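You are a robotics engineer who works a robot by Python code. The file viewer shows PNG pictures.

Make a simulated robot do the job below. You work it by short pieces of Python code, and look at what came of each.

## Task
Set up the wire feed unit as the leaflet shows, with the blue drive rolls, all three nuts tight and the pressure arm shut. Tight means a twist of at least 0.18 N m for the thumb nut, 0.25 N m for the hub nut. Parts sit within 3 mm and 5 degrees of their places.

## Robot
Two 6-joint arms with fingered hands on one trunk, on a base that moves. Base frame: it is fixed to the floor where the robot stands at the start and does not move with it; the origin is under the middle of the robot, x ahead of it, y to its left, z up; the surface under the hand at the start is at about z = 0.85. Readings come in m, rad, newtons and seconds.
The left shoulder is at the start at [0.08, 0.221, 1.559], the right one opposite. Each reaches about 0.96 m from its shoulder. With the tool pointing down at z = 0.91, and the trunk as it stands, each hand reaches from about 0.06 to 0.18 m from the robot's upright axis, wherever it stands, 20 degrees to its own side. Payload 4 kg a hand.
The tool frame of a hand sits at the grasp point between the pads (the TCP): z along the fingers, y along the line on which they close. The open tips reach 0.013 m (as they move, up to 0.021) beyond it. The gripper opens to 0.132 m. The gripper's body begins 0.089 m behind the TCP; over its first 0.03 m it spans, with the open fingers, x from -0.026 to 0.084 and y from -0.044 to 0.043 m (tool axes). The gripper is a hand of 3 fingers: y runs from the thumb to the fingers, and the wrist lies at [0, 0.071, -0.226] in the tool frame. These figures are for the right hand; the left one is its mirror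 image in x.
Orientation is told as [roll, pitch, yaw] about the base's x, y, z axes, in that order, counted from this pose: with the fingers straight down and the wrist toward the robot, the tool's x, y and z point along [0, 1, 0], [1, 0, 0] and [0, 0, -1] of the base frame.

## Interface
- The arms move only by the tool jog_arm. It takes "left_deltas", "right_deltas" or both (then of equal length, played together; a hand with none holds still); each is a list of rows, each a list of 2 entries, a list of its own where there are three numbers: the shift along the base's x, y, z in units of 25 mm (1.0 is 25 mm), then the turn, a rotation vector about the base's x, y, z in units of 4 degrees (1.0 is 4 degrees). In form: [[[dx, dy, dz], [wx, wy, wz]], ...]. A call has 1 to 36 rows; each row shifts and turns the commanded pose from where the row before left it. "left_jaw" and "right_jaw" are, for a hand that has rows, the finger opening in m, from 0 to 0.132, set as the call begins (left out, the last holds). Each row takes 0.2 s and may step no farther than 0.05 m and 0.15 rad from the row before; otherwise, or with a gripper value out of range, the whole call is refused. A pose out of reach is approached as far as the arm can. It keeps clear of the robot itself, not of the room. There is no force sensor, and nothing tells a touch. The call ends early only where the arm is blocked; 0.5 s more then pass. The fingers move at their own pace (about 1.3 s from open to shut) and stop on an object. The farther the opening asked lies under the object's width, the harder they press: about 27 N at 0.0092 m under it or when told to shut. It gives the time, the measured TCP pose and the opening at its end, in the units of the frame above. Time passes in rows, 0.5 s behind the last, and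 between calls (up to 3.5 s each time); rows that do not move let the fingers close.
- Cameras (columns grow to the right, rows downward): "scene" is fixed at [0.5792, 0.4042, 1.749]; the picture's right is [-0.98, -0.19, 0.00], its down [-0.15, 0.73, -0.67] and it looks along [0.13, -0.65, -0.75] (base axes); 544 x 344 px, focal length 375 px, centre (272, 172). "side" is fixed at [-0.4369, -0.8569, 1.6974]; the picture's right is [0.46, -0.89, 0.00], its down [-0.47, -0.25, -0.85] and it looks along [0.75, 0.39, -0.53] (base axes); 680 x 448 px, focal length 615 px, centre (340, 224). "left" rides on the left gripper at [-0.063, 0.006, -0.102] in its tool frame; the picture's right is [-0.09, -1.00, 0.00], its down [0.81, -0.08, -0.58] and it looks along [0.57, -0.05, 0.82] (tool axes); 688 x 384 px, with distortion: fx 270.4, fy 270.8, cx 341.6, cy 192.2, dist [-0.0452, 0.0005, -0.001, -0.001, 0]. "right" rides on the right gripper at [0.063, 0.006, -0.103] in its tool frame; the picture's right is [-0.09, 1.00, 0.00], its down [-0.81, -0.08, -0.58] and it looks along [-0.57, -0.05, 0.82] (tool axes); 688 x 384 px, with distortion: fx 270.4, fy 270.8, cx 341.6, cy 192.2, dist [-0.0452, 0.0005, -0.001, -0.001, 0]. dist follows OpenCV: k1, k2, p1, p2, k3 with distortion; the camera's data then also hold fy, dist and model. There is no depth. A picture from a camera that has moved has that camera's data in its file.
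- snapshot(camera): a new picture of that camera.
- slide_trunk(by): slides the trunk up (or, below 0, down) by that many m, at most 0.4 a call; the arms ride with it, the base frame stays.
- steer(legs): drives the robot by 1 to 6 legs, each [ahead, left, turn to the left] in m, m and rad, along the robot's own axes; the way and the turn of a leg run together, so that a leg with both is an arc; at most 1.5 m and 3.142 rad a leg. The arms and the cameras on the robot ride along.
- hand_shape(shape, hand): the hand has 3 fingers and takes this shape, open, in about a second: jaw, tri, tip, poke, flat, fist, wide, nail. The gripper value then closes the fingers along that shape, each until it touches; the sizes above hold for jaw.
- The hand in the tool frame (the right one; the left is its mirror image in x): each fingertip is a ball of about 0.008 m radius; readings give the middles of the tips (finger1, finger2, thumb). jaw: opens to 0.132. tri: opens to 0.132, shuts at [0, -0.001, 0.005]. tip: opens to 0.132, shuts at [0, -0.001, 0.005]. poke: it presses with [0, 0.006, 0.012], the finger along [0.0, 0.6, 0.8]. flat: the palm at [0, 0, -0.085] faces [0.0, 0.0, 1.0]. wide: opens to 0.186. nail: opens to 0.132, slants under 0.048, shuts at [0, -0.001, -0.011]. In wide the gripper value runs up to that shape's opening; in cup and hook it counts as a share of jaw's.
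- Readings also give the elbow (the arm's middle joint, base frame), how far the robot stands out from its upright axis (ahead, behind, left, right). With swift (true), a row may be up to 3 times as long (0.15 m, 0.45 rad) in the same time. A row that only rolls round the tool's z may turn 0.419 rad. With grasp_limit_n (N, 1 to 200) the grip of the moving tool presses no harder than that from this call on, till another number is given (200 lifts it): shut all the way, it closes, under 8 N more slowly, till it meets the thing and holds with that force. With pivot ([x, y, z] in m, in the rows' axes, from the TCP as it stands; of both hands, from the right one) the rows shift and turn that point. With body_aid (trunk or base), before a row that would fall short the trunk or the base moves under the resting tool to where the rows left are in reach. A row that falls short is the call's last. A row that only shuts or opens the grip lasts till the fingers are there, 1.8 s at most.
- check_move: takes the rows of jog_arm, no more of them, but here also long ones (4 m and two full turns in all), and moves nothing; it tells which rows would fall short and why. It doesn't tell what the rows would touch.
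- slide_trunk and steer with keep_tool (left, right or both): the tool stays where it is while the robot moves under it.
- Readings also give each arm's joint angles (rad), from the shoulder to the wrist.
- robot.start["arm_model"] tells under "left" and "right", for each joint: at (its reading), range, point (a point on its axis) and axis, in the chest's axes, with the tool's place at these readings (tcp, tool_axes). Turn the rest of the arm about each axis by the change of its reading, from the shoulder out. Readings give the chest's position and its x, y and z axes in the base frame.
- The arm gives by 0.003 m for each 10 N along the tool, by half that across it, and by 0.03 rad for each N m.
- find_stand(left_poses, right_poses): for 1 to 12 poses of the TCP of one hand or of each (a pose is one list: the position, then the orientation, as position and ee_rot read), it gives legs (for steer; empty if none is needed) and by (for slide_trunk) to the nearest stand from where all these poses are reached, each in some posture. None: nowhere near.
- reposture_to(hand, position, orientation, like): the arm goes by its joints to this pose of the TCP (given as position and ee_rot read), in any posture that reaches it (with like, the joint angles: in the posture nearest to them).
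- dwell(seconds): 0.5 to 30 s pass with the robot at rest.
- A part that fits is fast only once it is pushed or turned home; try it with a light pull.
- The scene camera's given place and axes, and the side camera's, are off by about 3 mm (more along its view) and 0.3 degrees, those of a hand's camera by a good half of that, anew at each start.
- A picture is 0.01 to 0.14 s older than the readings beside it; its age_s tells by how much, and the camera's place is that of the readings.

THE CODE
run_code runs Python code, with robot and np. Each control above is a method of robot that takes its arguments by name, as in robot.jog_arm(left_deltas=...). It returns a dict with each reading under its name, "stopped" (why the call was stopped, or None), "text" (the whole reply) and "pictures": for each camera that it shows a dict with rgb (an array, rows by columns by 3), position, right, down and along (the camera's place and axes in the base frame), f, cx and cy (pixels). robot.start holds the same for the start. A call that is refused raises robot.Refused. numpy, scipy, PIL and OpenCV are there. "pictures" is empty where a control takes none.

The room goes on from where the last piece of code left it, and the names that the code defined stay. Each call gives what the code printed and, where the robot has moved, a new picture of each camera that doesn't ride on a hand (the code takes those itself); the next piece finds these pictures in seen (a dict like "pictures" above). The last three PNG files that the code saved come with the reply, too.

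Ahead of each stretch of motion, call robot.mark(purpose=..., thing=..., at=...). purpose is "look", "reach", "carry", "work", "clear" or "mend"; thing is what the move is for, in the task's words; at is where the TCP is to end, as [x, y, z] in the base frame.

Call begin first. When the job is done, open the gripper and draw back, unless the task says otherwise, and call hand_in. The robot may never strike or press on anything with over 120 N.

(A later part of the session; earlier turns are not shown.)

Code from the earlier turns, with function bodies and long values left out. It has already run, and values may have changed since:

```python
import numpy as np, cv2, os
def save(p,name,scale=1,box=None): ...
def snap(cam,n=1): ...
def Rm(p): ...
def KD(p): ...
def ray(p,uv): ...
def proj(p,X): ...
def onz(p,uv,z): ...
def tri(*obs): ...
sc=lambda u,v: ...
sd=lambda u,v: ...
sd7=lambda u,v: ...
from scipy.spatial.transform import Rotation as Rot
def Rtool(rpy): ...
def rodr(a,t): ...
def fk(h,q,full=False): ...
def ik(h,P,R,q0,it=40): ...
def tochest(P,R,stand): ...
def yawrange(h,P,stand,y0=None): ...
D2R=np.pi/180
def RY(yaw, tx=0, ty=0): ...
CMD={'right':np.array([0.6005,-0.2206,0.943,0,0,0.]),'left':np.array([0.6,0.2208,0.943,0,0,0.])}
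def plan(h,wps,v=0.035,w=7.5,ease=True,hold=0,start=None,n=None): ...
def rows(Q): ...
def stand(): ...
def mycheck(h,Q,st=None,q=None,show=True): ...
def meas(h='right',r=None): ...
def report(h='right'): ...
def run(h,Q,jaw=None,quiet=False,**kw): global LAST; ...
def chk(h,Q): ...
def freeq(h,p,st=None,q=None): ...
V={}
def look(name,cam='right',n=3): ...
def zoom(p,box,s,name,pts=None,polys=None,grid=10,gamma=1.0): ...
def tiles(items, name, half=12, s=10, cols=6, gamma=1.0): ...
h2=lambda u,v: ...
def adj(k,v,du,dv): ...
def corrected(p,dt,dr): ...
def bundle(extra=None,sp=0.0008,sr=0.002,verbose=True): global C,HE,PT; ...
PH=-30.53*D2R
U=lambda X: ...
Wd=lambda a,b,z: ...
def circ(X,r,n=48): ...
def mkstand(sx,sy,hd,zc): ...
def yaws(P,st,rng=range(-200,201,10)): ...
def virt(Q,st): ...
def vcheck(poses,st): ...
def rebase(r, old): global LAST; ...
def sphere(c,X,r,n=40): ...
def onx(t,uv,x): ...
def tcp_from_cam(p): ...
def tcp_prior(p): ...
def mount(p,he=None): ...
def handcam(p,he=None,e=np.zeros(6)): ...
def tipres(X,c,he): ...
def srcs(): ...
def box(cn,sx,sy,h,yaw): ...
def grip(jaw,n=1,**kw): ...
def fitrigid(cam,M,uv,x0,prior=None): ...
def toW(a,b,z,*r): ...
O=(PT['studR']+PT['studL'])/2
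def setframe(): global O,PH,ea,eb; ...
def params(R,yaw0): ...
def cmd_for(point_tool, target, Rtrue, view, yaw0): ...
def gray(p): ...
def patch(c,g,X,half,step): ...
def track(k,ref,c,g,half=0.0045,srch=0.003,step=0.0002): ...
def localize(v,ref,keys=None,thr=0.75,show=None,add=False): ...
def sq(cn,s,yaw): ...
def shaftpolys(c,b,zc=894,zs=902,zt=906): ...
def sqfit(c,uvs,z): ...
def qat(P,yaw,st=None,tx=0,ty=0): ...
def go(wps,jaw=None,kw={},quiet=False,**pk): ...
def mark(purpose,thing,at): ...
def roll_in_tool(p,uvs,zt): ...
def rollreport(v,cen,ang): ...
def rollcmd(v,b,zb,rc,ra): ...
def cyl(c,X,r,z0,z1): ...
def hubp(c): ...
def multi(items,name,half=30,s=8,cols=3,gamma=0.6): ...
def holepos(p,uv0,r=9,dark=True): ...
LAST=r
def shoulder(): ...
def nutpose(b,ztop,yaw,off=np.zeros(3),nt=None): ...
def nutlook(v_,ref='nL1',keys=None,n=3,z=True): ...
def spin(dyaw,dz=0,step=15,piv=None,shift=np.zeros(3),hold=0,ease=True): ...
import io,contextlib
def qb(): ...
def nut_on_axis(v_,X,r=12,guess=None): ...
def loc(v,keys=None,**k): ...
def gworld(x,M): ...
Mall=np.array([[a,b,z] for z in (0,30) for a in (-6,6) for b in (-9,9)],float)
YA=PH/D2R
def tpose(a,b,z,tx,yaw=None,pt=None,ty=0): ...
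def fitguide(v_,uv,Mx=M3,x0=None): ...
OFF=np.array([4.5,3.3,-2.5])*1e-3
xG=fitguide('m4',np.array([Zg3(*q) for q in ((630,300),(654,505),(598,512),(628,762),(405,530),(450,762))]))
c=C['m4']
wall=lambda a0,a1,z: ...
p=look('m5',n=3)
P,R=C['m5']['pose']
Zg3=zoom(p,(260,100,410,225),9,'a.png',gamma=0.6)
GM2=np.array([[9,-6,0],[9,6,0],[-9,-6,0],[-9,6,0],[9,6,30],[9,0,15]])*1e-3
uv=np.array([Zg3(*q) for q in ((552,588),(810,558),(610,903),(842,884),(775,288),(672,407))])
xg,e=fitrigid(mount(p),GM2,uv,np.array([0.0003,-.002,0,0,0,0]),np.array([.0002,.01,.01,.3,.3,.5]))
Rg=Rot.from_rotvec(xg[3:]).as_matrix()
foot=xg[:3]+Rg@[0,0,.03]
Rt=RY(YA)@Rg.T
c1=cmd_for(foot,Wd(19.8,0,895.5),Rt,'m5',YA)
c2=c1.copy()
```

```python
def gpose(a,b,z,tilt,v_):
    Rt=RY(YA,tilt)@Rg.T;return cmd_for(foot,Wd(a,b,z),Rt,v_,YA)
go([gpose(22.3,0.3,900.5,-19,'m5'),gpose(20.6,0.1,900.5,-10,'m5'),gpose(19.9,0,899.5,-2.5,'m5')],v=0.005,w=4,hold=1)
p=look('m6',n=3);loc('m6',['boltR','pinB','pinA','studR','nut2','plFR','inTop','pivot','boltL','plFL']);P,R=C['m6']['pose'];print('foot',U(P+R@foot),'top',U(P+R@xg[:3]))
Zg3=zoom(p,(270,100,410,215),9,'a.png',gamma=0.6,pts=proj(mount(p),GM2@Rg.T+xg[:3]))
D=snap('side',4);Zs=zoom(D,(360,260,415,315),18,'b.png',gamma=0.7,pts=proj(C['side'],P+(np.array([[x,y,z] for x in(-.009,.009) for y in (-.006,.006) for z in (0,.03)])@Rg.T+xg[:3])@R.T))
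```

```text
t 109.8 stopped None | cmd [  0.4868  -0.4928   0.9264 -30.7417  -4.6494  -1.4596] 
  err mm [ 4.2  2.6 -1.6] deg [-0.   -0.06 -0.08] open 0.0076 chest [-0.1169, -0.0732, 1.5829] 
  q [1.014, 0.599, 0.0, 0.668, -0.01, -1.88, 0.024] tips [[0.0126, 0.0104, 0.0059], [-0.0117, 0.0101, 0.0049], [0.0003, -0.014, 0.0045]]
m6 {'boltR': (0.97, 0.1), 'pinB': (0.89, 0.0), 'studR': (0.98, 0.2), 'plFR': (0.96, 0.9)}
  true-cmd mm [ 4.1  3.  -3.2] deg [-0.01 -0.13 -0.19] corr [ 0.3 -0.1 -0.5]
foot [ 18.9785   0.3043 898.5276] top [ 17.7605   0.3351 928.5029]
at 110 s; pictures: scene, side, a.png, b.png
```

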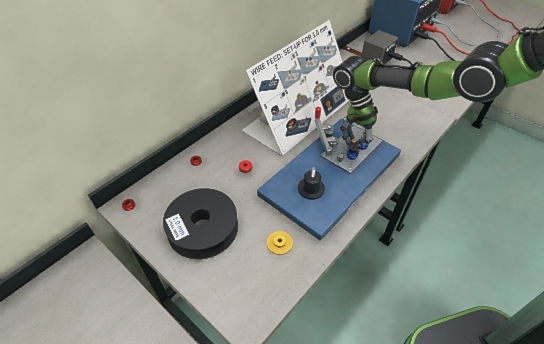

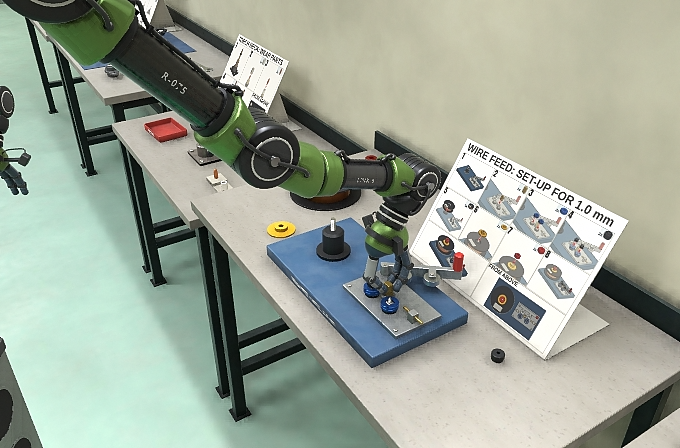

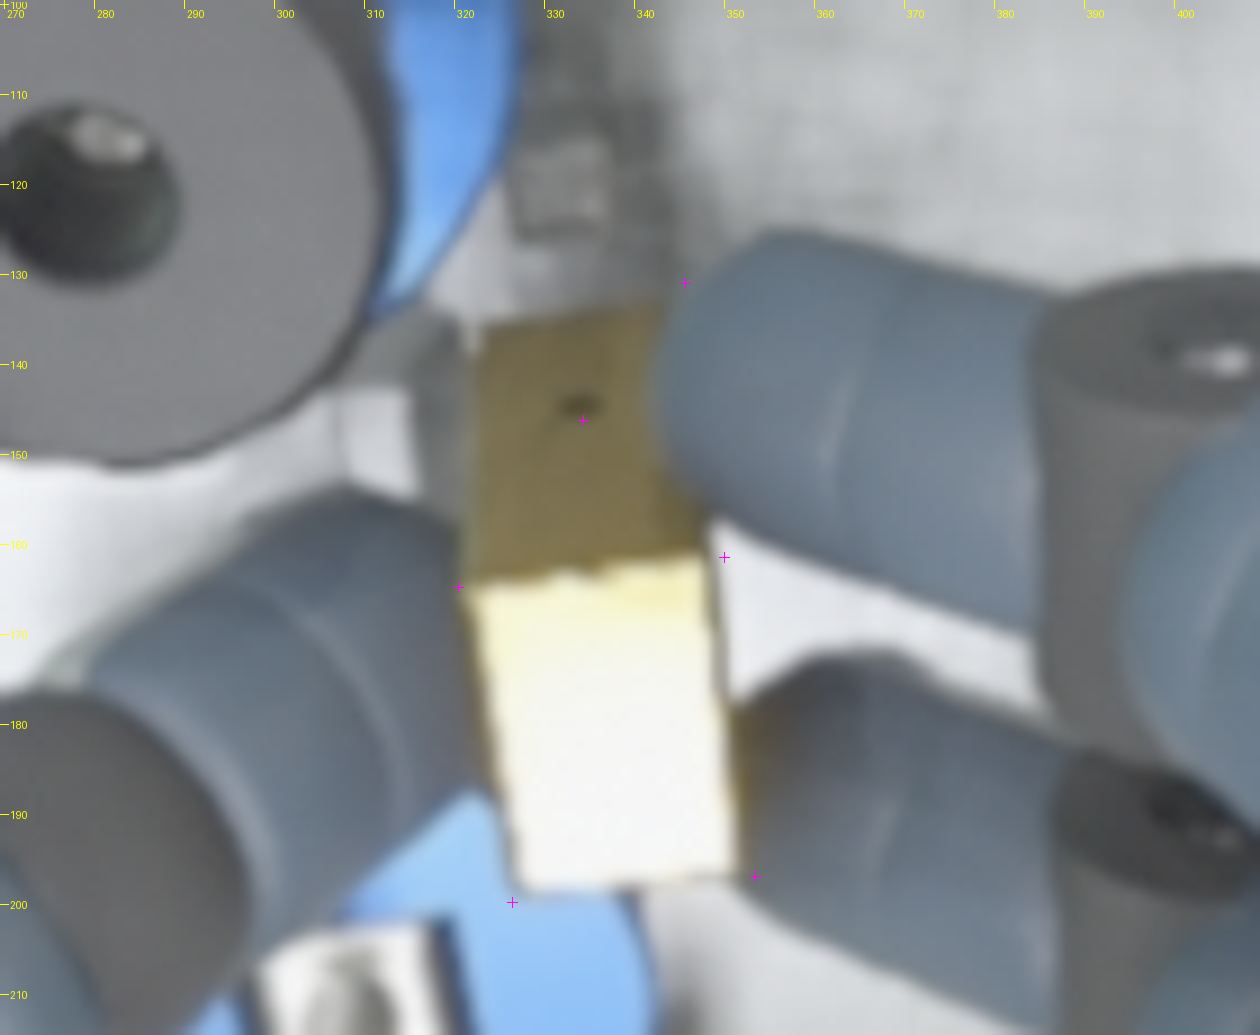

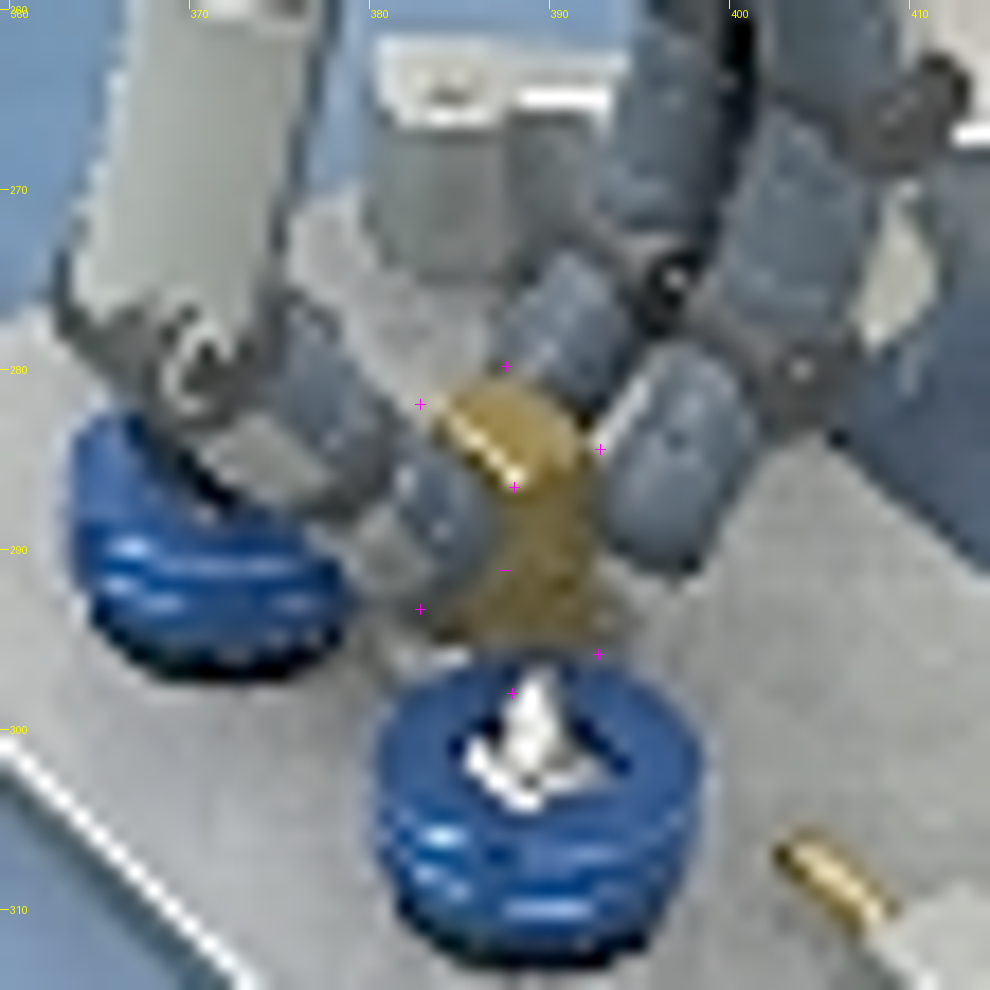

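```python
c0=CMD['right'].copy();c0[:3]+=Wd(0.9,0.1,-1.5)-O;c1=c0.copy();c1[2]-=0.0065
go([c0,c1],v=0.002,hold=1)
p=look('m7',n=3);loc('m7',['boltR','pinB','pinA','studR','nut2','plFR','inTop','pivot','boltL','plFL']);P,R=C['m7']['pose'];print('foot',U(P+R@foot),'top',U(P+R@xg[:3]))
Zg3=zoom(p,(270,100,410,215),9,'a.png',gamma=0.6,pts=proj(mount(p),GM2@Rg.T+xg[:3]),polys=[proj(C['m7'],box(Wd(19.8,0,918),0.018,0.012,0.03,PH/D2R+90))])
```

```text
t 111.2 stopped None | cmd [  0.4876  -0.4931   0.9184 -30.7417  -4.6494  -1.4596] 
  err mm [ 4.   2.4 -1.9] deg [-0.   -0.06 -0.08] open 0.0076 chest [-0.1171, -0.073, 1.583] 
  q [1.016, 0.628, 0.0, 0.592, -0.01, -1.833, 0.024] tips [[0.0126, 0.0104, 0.0059], [-0.0117, 0.0101, 0.0049], [0.0003, -0.014, 0.0045]]
m7 {'boltR': (0.94, 0.1), 'pinB': (0.95, 0.0), 'studR': (0.99, 0.3), 'plFR': (0.98, 0.4)}
  true-cmd mm [ 4.3  2.8 -2. ] deg [-0.02 -0.13 -0.13] corr [ 0.1 -0.1  0. ]
foot [ 20.0819   0.3041 891.6581] top [ 18.8626   0.3387 921.6333]
at 111 s; pictures: scene, side, a.png
```

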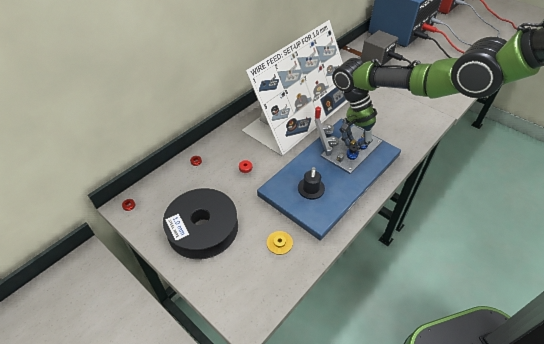

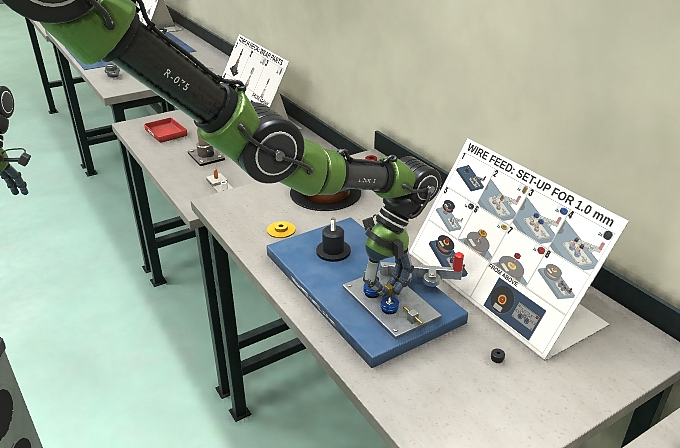

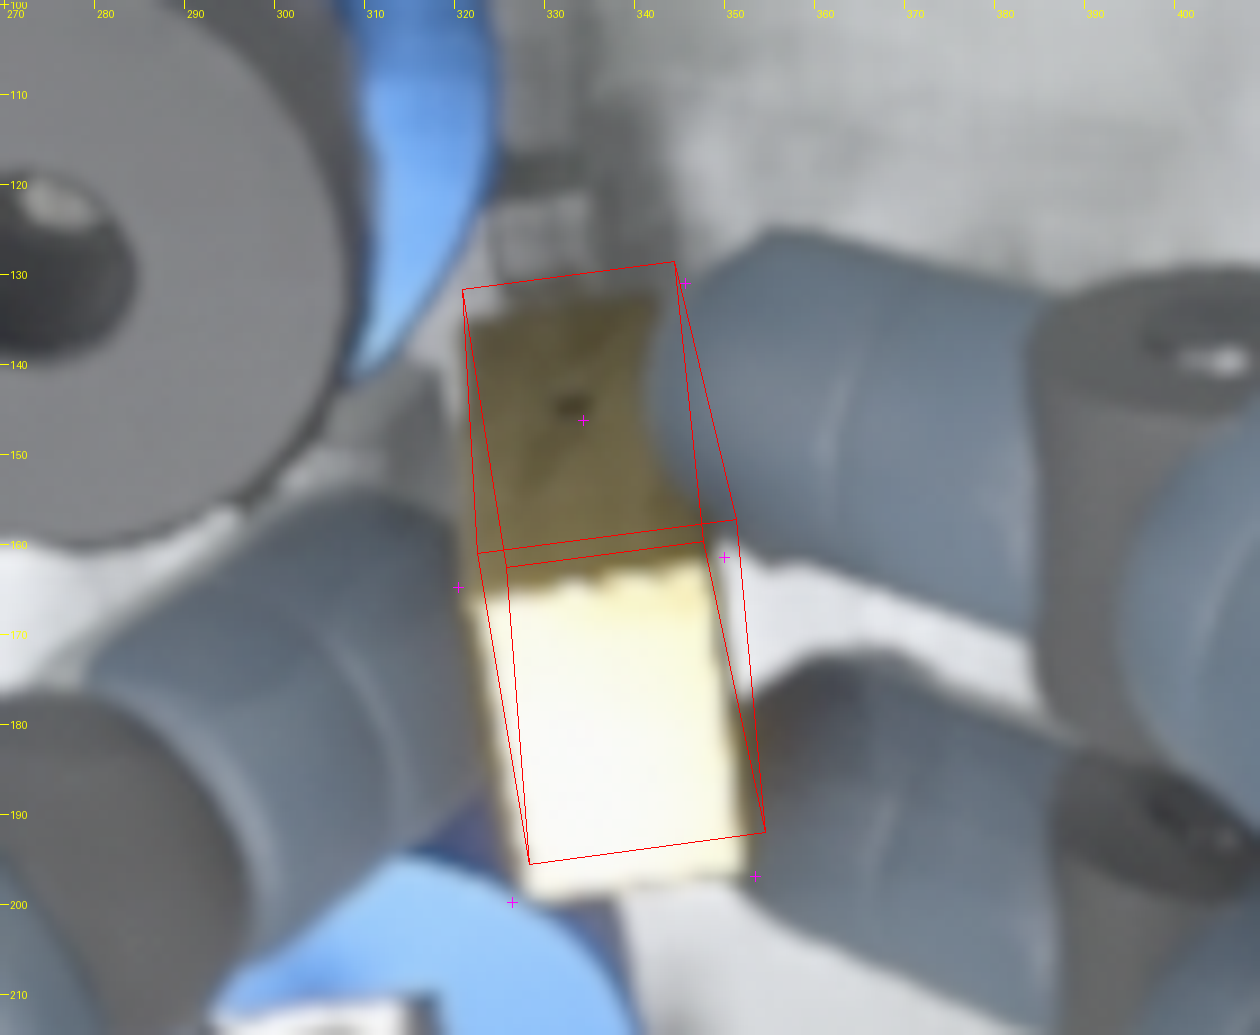

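```python
c1=CMD['right'].copy();c1[:3]+=Wd(-0.3,0,-2.8)-O
go([c1],v=0.002,hold=1,quiet=True)
grip(0.019,quiet=True)
c0=CMD['right'].copy();c0[:3]+=Wd(0,0,14)-O;c0[4]=-6
c1=np.r_[Wd(10,12,950)-OFF,0,-4,0]
go([c0,c1],v=0.012,hold=1)
p=look('m8',n=4);loc('m8');c=C['m8'];save(p,'a.png',2)
u,w=proj(c,Wd(20,0,905)).astype(int)
zoom(p,(u-70,w-60,u+60,w+50),9,'b.png',gamma=0.6,polys=[proj(c,box(Wd(19.8,0,918),0.018,0.012,0.03,PH/D2R+90))])
```

```text
t 114.9 stopped None | cmd [ 0.4846 -0.4779  0.9525  0.     -4.      0.    ] 
  err mm [ 3.7  4.  -0.9] deg [-0.17  0.1  -0.41] open 0.0196 chest [-0.1161, -0.0733, 1.5835] 
  q [0.951, 0.499, 0.0, 0.918, -0.288, -1.979, -0.492] tips [[0.0117, 0.0187, 0.0052], [-0.012, 0.0168, 0.0058], [-0.0006, -0.0178, 0.0034]]
m8 {'inTop': (0.76, 0.4), 'pivot': (0.79, 0.4), 'wallF': (0.82, 2.5), 'nut2': (0.97, 0.2)}
  true-cmd mm [ 4.5  3.1 -2.1] deg [-0.26  0.08 -0.65] corr [ 0.4 -0.3 -0.5]
at 115 s; pictures: scene, side, a.png, b.png
```

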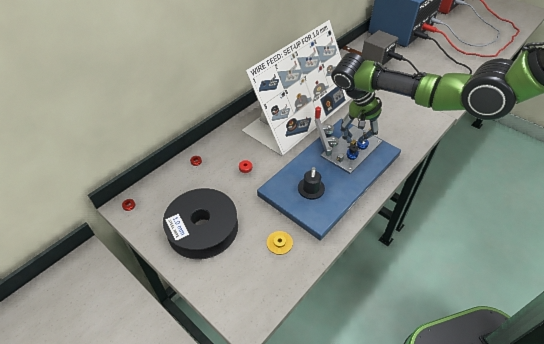

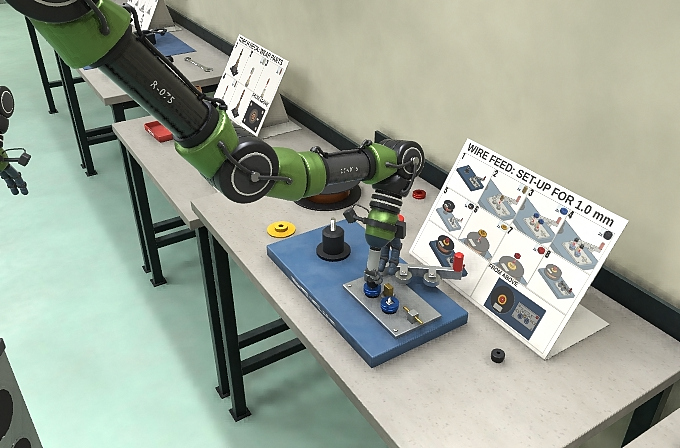

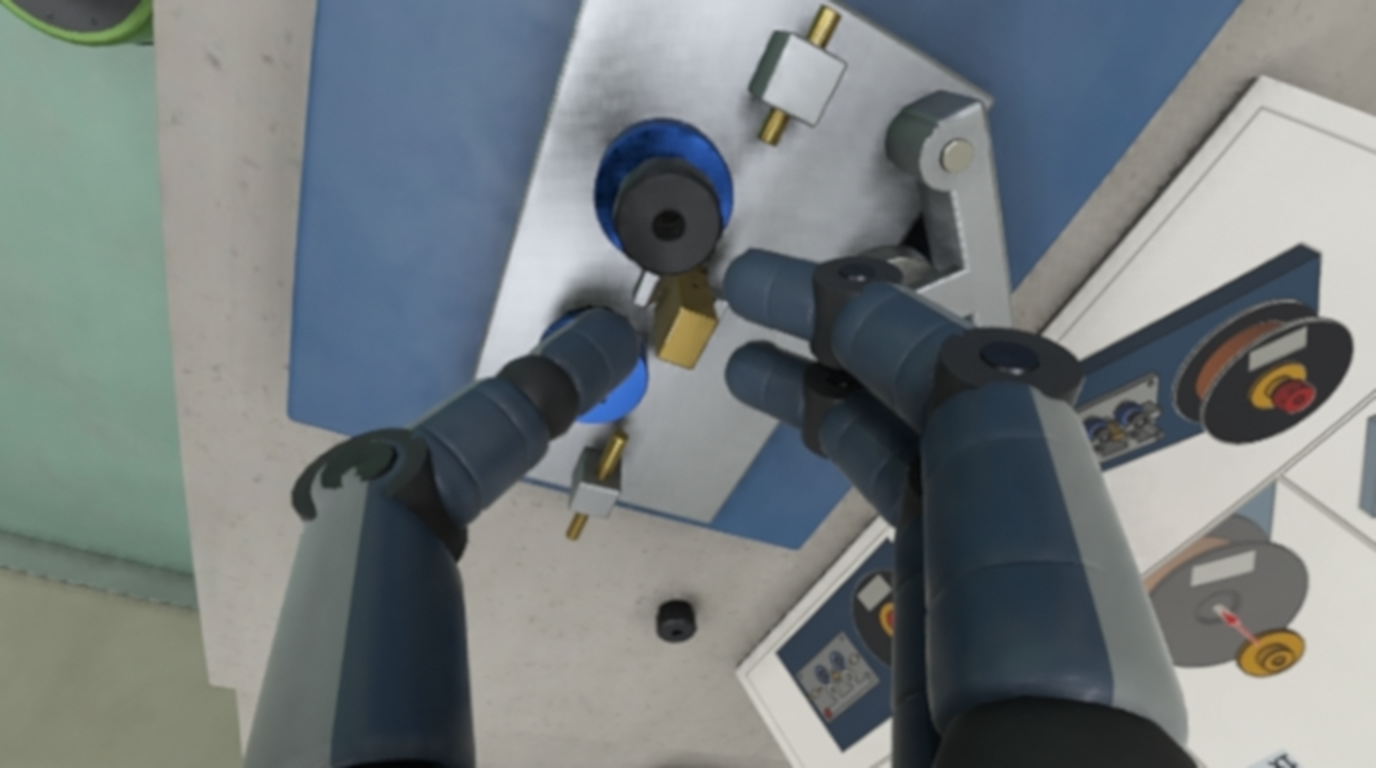

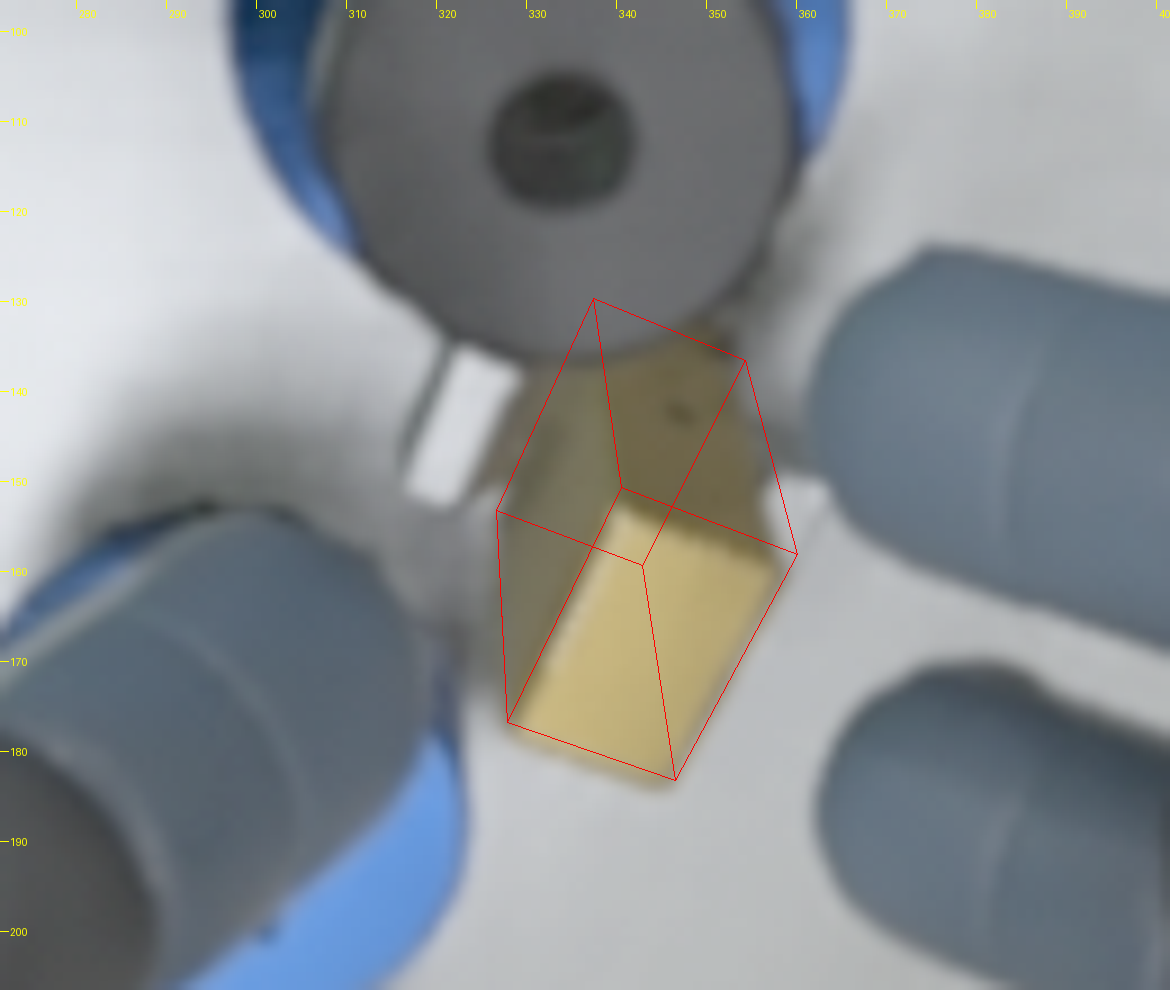

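```python
NT=np.array([-0.0005,0.0016,0.0003]);OFF=np.array([3.6,3.6,-1.8])*1e-3
mark('reach','thumb nut',Wd(0,30,930))
c1=nutpose(30,929.9,68,-OFF);c0=nutpose(30,945,60,-OFF)
go([c0,c1],jaw=0.031,v=0.012,w=8,hold=1)
LW=['boltL','boltR','plFR','plFL','pinB','pinA','pivot','studR','nut2','knob']
def locw(v_,refs=('rL1','after_guide','nL5','plate1'),keys=None,**k): return localize(v_,list(refs),keys or LW,**k)
p=look('w0',n=3);locw('w0');nut_on_axis('w0',Wd(0,30,0));c=C['w0'];save(p,'a.png',2)
zoom(p,(260,100,420,220),8,'b.png',gamma=0.6,polys=[proj(c,box(Wd(19.8,0,918),0.018,0.012,0.03,PH/D2R+90))])
```

```text
t 117.3 stopped None | cmd [ 0.4849 -0.4589  0.932  68.      0.      0.    ] 
  err mm [ 4.9  5.4 -0.3] deg [ 0.11 -0.04 -0.33] open 0.032 chest [-0.1169, -0.0736, 1.5837] 
  q [0.82, 0.318, 0.0, 1.124, -0.693, -1.506, -1.443] tips [[0.0121, 0.0237, 0.005], [-0.0119, 0.0246, 0.0049], [-0.0003, -0.0241, 0.004]]
w0 {'boltL': (0.97, 0.3), 'boltR': (0.98, 0.1), 'plFR': (0.98, 0.2), 'plFL': (1.0, 0.8), 'pinB': (0.96, 0.0), 'studR': (0.77, 0.5), 'nut2': (0.99, 0.2)}
  true-cmd mm [ 5.3  3.6 -1.7] deg [ 0.2  -0.27 -0.3 ] corr [-0.2 -1.4 -1. ]
w0 hand [  1.44  30.84 930.05] hole on axis [  0.01  29.9  930.07] true-cmd [ 5.3  3.6 -1.7]
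at 117 s; pictures: scene, side, a.png, b.png
```

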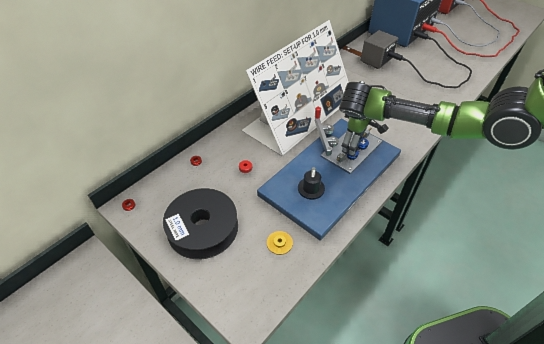

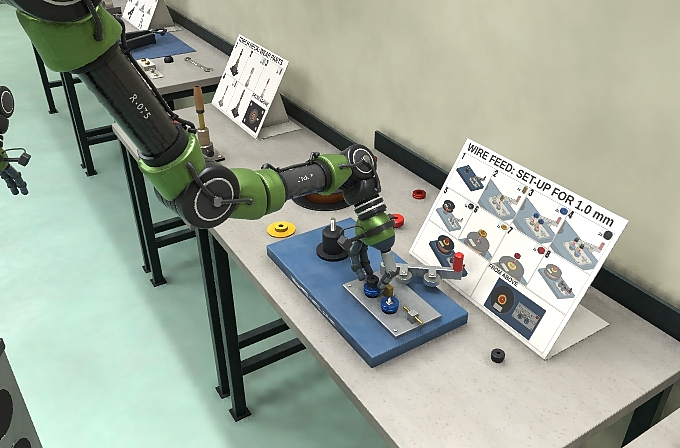

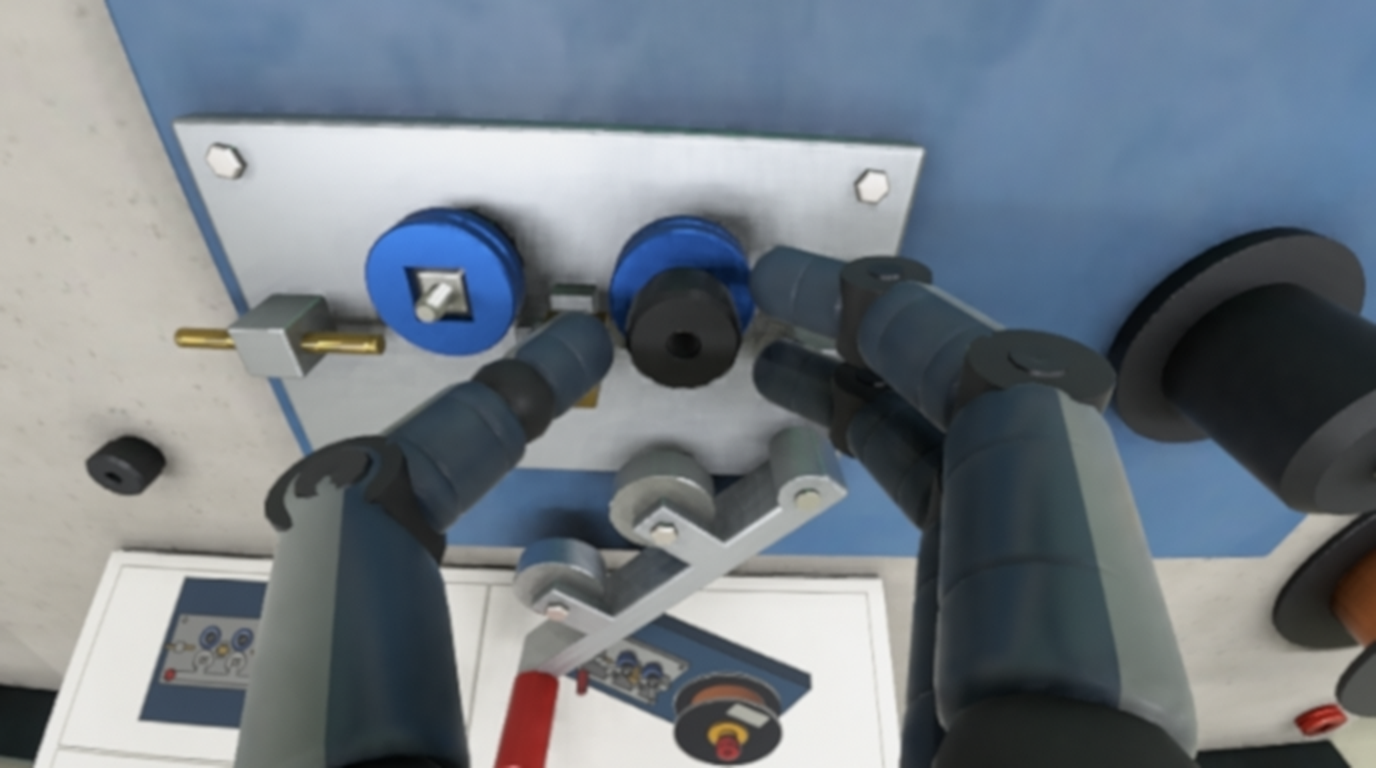

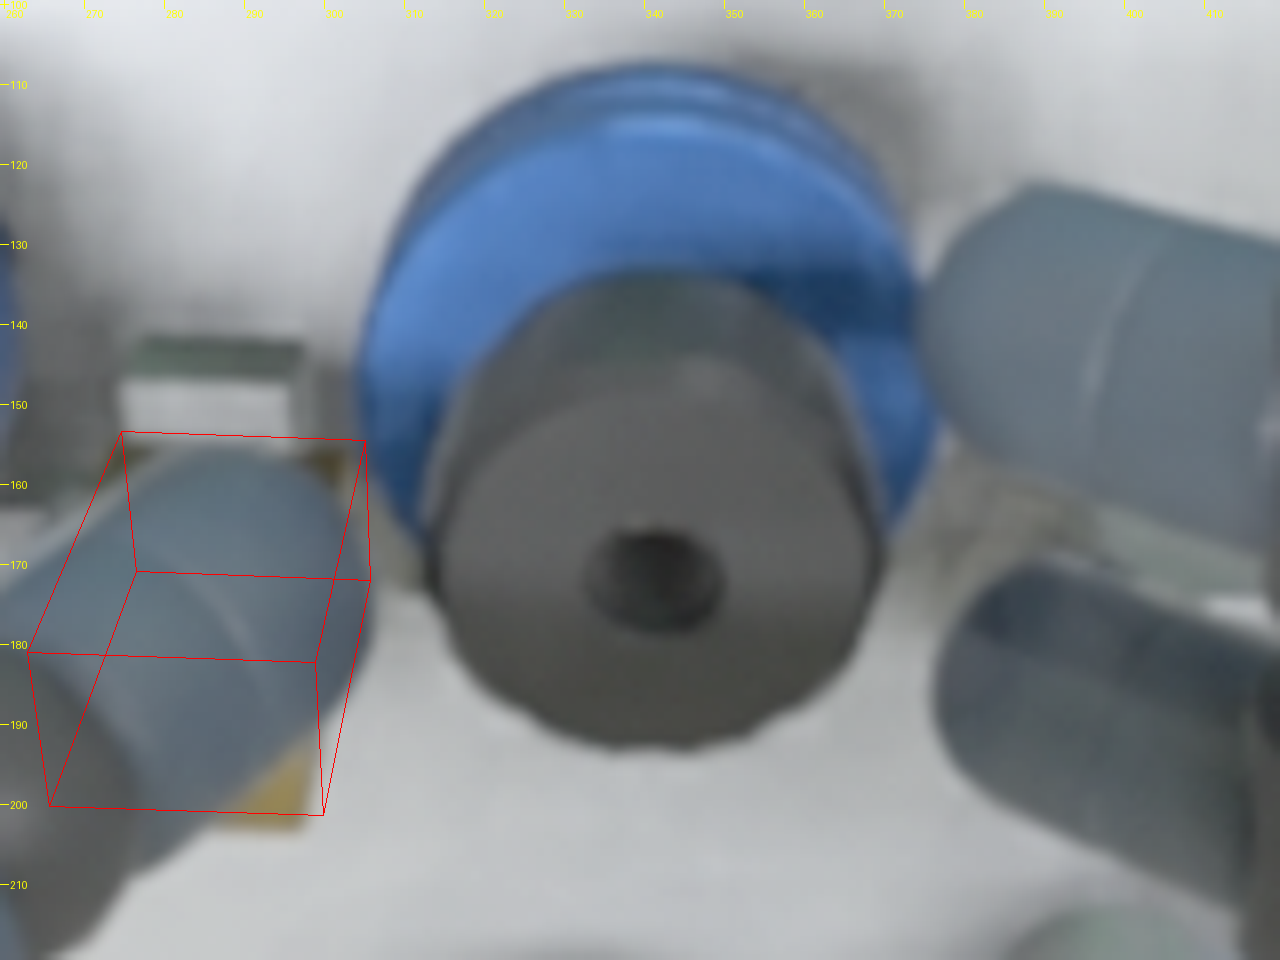

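```python
mark('work','thumb nut',Wd(0,30,926))
OFF=np.array([4.6,3.6,-1.7])*1e-3
def spin_to(b,ztop,y1,step=20):
    c=CMD['right'].copy();A0=c[:3]+RY(*c[3:])@NT;A1=Wd(0,b,ztop)-OFF
    return spin(y1-c[3],0,step=step,shift=A1-A0)
def stroke(b,ztop,ya,yb,force=12,push=1.2,opening=0.029,step=20,shot=None):
    Q=spin_to(b,ztop-push,yb,step);run('right',np.vstack([Q[:1],Q]),jaw=0.0,quiet=True,grasp_limit_n=force)
    if LAST['stopped']: report();raise RuntimeError
    e=Rot.from_matrix(meas()[1]@RY(*CMD['right'][3:]).T).as_rotvec()[2]/D2R
    print('  end of stroke: yaw err %.2f'%e,'open',LAST['right_opening'],'err',((meas()[0]-CMD['right'][:3])*1e3).round(1),LAST['right_fingertips'])
    if shot: look(shot,n=2)
    Q=spin_to(b,ztop,ya,22);run('right',np.vstack([Q[:1],Q]),jaw=opening,quiet=True)
    if LAST['stopped']: report();raise RuntimeError
def quietloc(v_,**k):
    with contextlib.redirect_stdout(io.StringIO()): return locw(v_,**k)
k_=0
def height(b):
    global k_;k_+=1;v_='w%d'%k_;look(v_,n=3);quietloc(v_);return nut_on_axis(v_,Wd(0,b,0))*1e3
Q=np.array([CMD['right'],nutpose(30,930,68,-OFF)]);run('right',Q,quiet=True)
for i in range(2):
    stroke(30,929.8,68,-27,shot='ws%d'%i);h=height(30)
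multi([(v_,Wd(0,30,925),lambda c:[]) for v_ in ('w0','w1','w2')],'a.png',half=48,s=5)
save(V['ws1'],'b.png',2)
```

```text
end of stroke: yaw err -0.04 open 0.0201 err [ 5.   4.5 -1.2] [[0.0123, 0.0144, 0.0045], [-0.0116, 0.0138, 0.0052], [0.0005, -0.0182, 0.0028]]
w1 hand [  0.37  29.57 930.08] hole on axis [ -0.01  30.11 929.74] true-cmd [ 4.7  3.  -1.4]
  end of stroke: yaw err -0.22 open 0.019 err [ 5.8  3.8 -0.7] [[0.0122, 0.0152, 0.0046], [-0.0124, 0.0168, 0.0049], [-0.0002, -0.0176, 0.0028]]
w2 hand [  0.34  30.67 929.72] hole on axis [ -0.01  30.15 929.69] true-cmd [ 5.2  4.  -1.8]
at 129 s; pictures: scene, side, a.png, b.png
```

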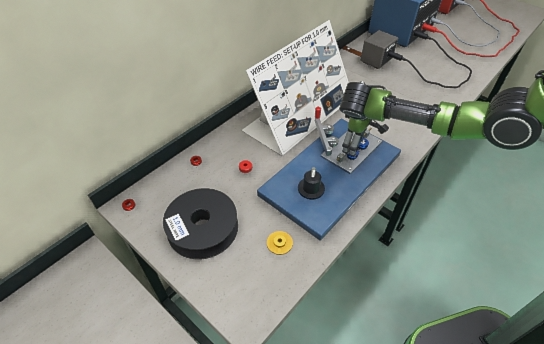

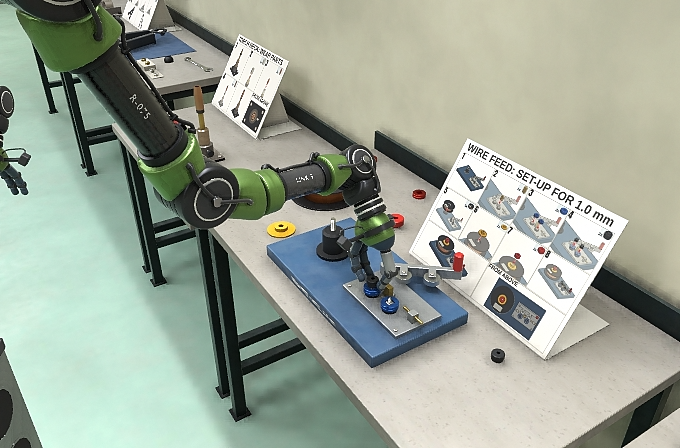

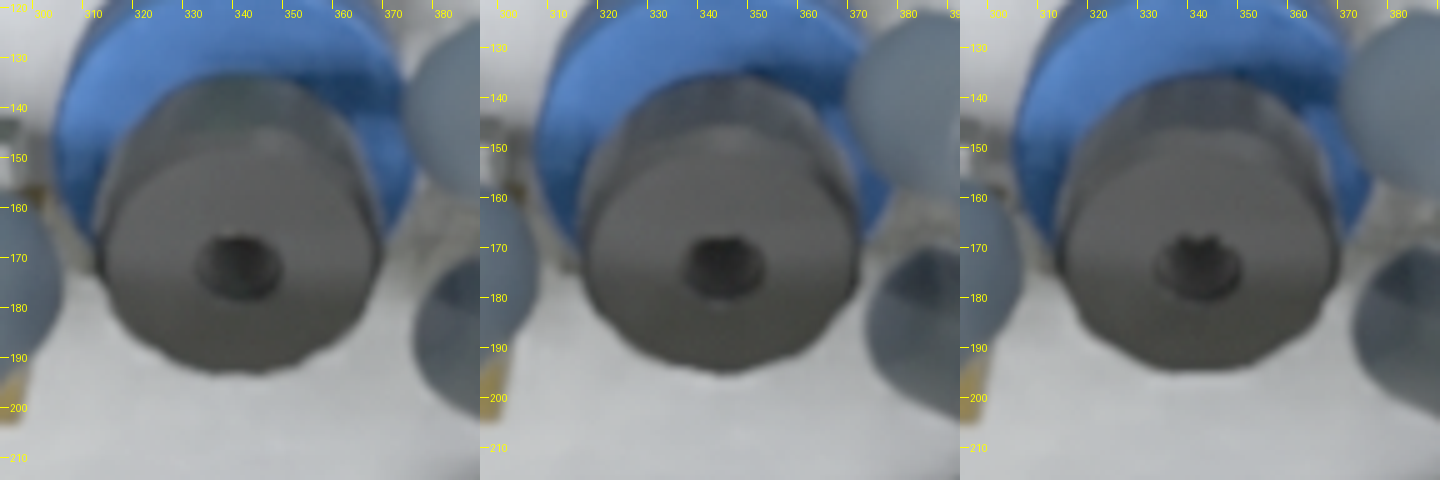

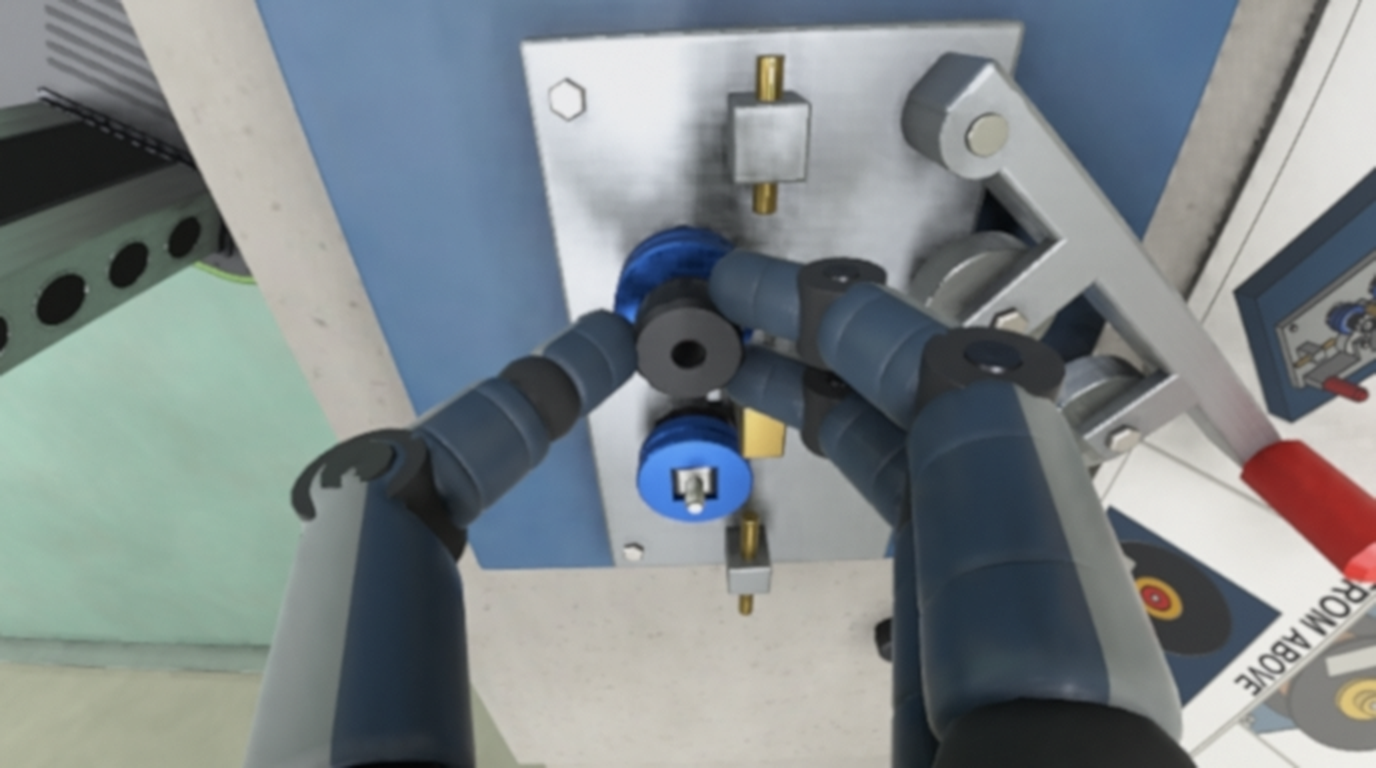

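```python
from scipy.ndimage import map_coordinates
def edge_z(v_,X,r,z0,angs,sign,chan=None,span=3.0):
    # height of a circle of radius r on the axis X whose arc (angles from the camera's side) lies on the strongest edge
    c=C[v_];img=np.asarray(V[v_]['rgb']).astype(float);g=img.mean(2) if chan is None else img@np.array(chan,float)
    d=c['position']-X;a0=np.arctan2(d[1],d[0]);t=a0+np.radians(angs);zs=np.arange(z0-span,z0+span,0.05);sc_=[]
    for z in zs:
        val=[]
        for dr in (-0.00035,0.00035):
            uv=proj(c,np.c_[X[0]+(r+dr)*np.cos(t),X[1]+(r+dr)*np.sin(t),0*t+z/1e3]);val.append(map_coordinates(g,[uv[:,1],uv[:,0]],order=3))
        sc_.append(sign*(val[1]-val[0]).mean())
    return round(float(zs[int(np.argmax(sc_))]),2)
def nutz(v_,b,z0):
    X=Wd(0,b,0);return edge_z(v_,X,0.0117,z0-1,np.linspace(135,225,40),1),edge_z(v_,X,0.0117,z0-15,np.linspace(-45,15,30),1,chan=[-1,0,1]),edge_z(v_,X,0.0181,897,np.linspace(-45,30,30),1,chan=[1,0,0])
def height(b,z0):
    global k_;k_+=1;v_='w%d'%k_;look(v_,n=4);quietloc(v_);h=nut_on_axis(v_,Wd(0,b,0))*1e3;print('   outline',nutz(v_,b,z0));return h
for v_ in ('w0','w1','w2'): print(v_,nutz(v_,30,929.5))
OFF=np.array([4.9,3.6,-1.6])*1e-3
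zt=929.5
for i in range(4):
    stroke(30,zt-0.25,68,-27);zt-=0.26;h=height(30,zt)
multi([(v_,Wd(0,30,925),lambda c:[]) for v_ in ('w0','w3','w6')],'a.png',half=48,s=5)
```

```text
w0 (929.65, 913.95, 896.3)
w1 (929.25, 913.5, 896.7)
w2 (928.9, 913.35, 896.65)
  end of stroke: yaw err -0.16 open 0.0184 err [ 4.4  4.  -1.1] [[0.0124, 0.0166, 0.0052], [-0.0125, 0.017, 0.0049], [0.0001, -0.0162, 0.0042]]
w3 hand [ -0.24  30.1  928.59] hole on axis [ -0.    30.02 929.17] true-cmd [ 4.7  3.8 -2.3]
   outline (928.84, 913.29, 896.8)
  end of stroke: yaw err -0.33 open 0.0192 err [ 5.3  4.6 -1.8] [[0.0123, 0.0149, 0.0041], [-0.0121, 0.0165, 0.0059], [0.0001, -0.0171, 0.0038]]
w4 hand [  0.39  29.9  927.76] hole on axis [  0.01  29.92 928.69] true-cmd [ 5.2  3.3 -2.8]
   outline (928.53, 912.93, 896.5)
  end of stroke: yaw err -0.10 open 0.0177 err [ 5.2  5.4 -2.7] [[0.0122, 0.0162, 0.0062], [-0.0121, 0.0168, 0.0046], [0.0004, -0.0161, 0.0035]]
w5 hand [  0.44  29.86 927.32] hole on axis [  0.01  29.88 928.67] true-cmd [ 5.2  3.3 -3. ]
   outline (928.37, 912.87, 896.95)
  end of stroke: yaw err -0.27 open 0.0175 err [ 5.6  5.2 -1.5] [[0.0121, 0.0148, 0.0048], [-0.0129, 0.0171, 0.0052], [-0.0003, -0.0172, 0.0041]]
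w6 hand [ -0.02  30.23 928.48] hole on axis [ -0.    30.07 928.44] true-cmd [ 5.   3.8 -1.6]
   outline (927.96, 912.46, 896.65)
at 150 s; pictures: scene, side, a.png
```

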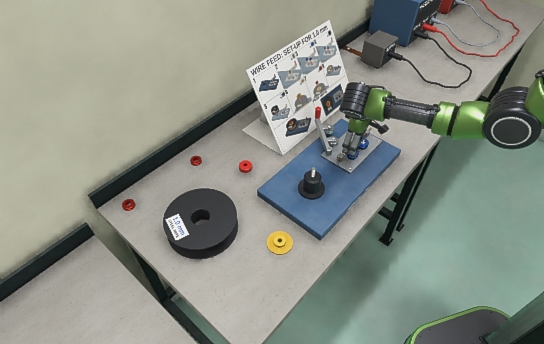

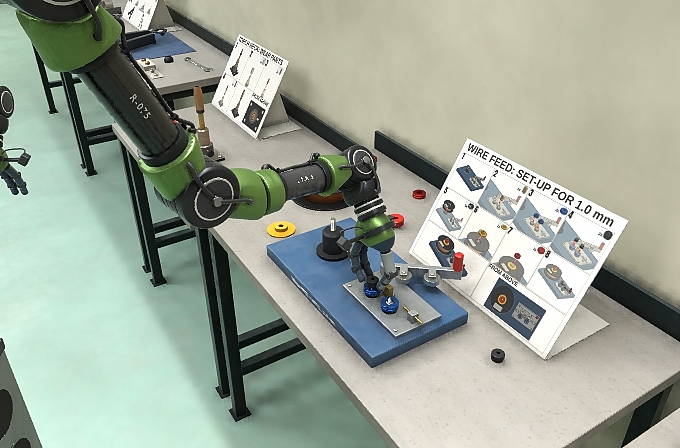

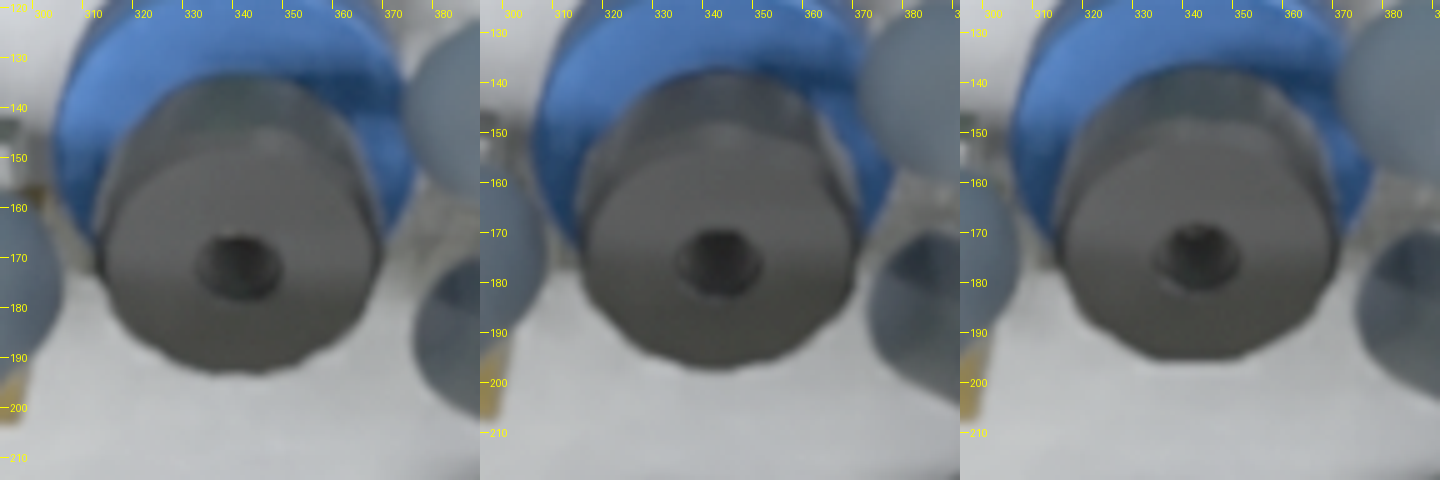

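```python
HL=[927.96]
def height(b,z0):
    global k_;k_+=1;v_='w%d'%k_;look(v_,n=4);quietloc(v_);o=nutz(v_,b,z0);P,R=C[v_]['pose']
    print(v_,'outline',o,'hand',U(P+R@NT).round(1));return o
zt=928.3
for i in range(10):
    stroke(30,zt-0.25,68,-27,push=0.6,shot='ws');zt-=0.264;o=height(30,zt);HL.append((o[0]+o[1]+15.5)/2)
    if len(HL)>2 and HL[-3]-HL[-1]<0.15: print('stall');break
print(np.round(HL,2))
v_='w%d'%k_;c=C[v_]
zoom(V[v_],(260,100,420,220),8,'b.png',gamma=0.6,polys=[proj(c,box(Wd(19.8,0,918),0.018,0.012,0.03,PH/D2R+90))]);zoom(V['ws'],(260,100,440,240),7,'a.png',gamma=0.6)
```

```text
end of stroke: yaw err -0.22 open 0.018 err [ 4.4  3.5 -2.7] [[0.0122, 0.0153, 0.0057], [-0.0121, 0.0164, 0.0051], [-0.0001, -0.0176, 0.0041]]
w7 outline (927.94, 912.39, 896.55) hand [ -0.3  30.2 927.1]
  end of stroke: yaw err -0.10 open 0.0179 err [ 6.9  4.2 -3. ] [[0.0115, 0.0123, 0.0038], [-0.0119, 0.0176, 0.0047], [0.0004, -0.018, 0.0035]]
w8 outline (927.42, 911.72, 896.45) hand [ -0.5  29.8 926.3]
  end of stroke: yaw err -0.10 open 0.0183 err [ 5.2  3.4 -2.9] [[0.0125, 0.0158, 0.0049], [-0.012, 0.017, 0.0047], [0.0005, -0.0178, 0.0031]]
w9 outline (927.16, 911.61, 896.7) hand [ -0.1  30.4 926.7]
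  end of stroke: yaw err -0.16 open 0.018 err [ 5.3  5.3 -3.3] [[0.0122, 0.0131, 0.0048], [-0.0122, 0.0171, 0.0054], [-0.0001, -0.0173, 0.0034]]
w10 outline (927.09, 911.64, 896.75) hand [ -0.3  31.  926.1]
  end of stroke: yaw err 0.07 open 0.0177 err [ 6.2  4.6 -4.9] [[0.0121, 0.0142, 0.005], [-0.0122, 0.0158, 0.0041], [-0.0003, -0.0184, 0.0032]]
w11 outline (926.88, 911.23, 896.65) hand [ -0.3  30.  926.4]
  end of stroke: yaw err -0.16 open 0.0191 err [ 4.8  4.1 -3.4] [[0.0121, 0.0155, 0.0053], [-0.0128, 0.0175, 0.0049], [-0.0001, -0.0169, 0.0027]]
w12 outline (926.57, 910.97, 896.6) hand [ -0.4  29.6 925.1]
  end of stroke: yaw err 0.01 open 0.0189 err [ 5.7  4.2 -3. ] [[0.0114, 0.0157, 0.0039], [-0.0115, 0.0167, 0.0054], [0.0, -0.0163, 0.0026]]
w13 outline (926.45, 910.95, 896.8) hand [ -0.7  30.  924. ]
  end of stroke: yaw err 0.30 open 0.019 err [ 6.8  7.4 -4.2] [[0.0117, 0.011, 0.0039], [-0.0121, 0.0199, 0.0046], [0.0005, -0.0168, 0.0032]]
w14 outline (926.14, 910.69, 896.75) hand [ -0.7  30.5 924.8]
  end of stroke: yaw err 0.13 open 0.0186 err [ 5.9  8.7 -3.5] [[0.0119, 0.0088, 0.0022], [-0.0116, 0.02, 0.0049], [0.0003, -0.016, 0.0035]]
w15 outline (926.32, 910.72, 896.75) hand [ -0.9  30.1 923.7]
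  end of stroke: yaw err 0.19 open 0.0192 err [ 5.2  6.1 -2.8] [[0.0129, 0.0121, 0.0029], [-0.0122, 0.0186, 0.0054], [-0.0004, -0.0158, 0.0035]]
w16 outline (926.31, 910.91, 896.9) hand [ -0.4  30.2 923. ]
stall
[927.96 927.92 927.32 927.14 927.12 926.8  926.52 926.45 926.16 926.27
 926.36]
at 201 s; pictures: scene, side, b.png, a.png
```

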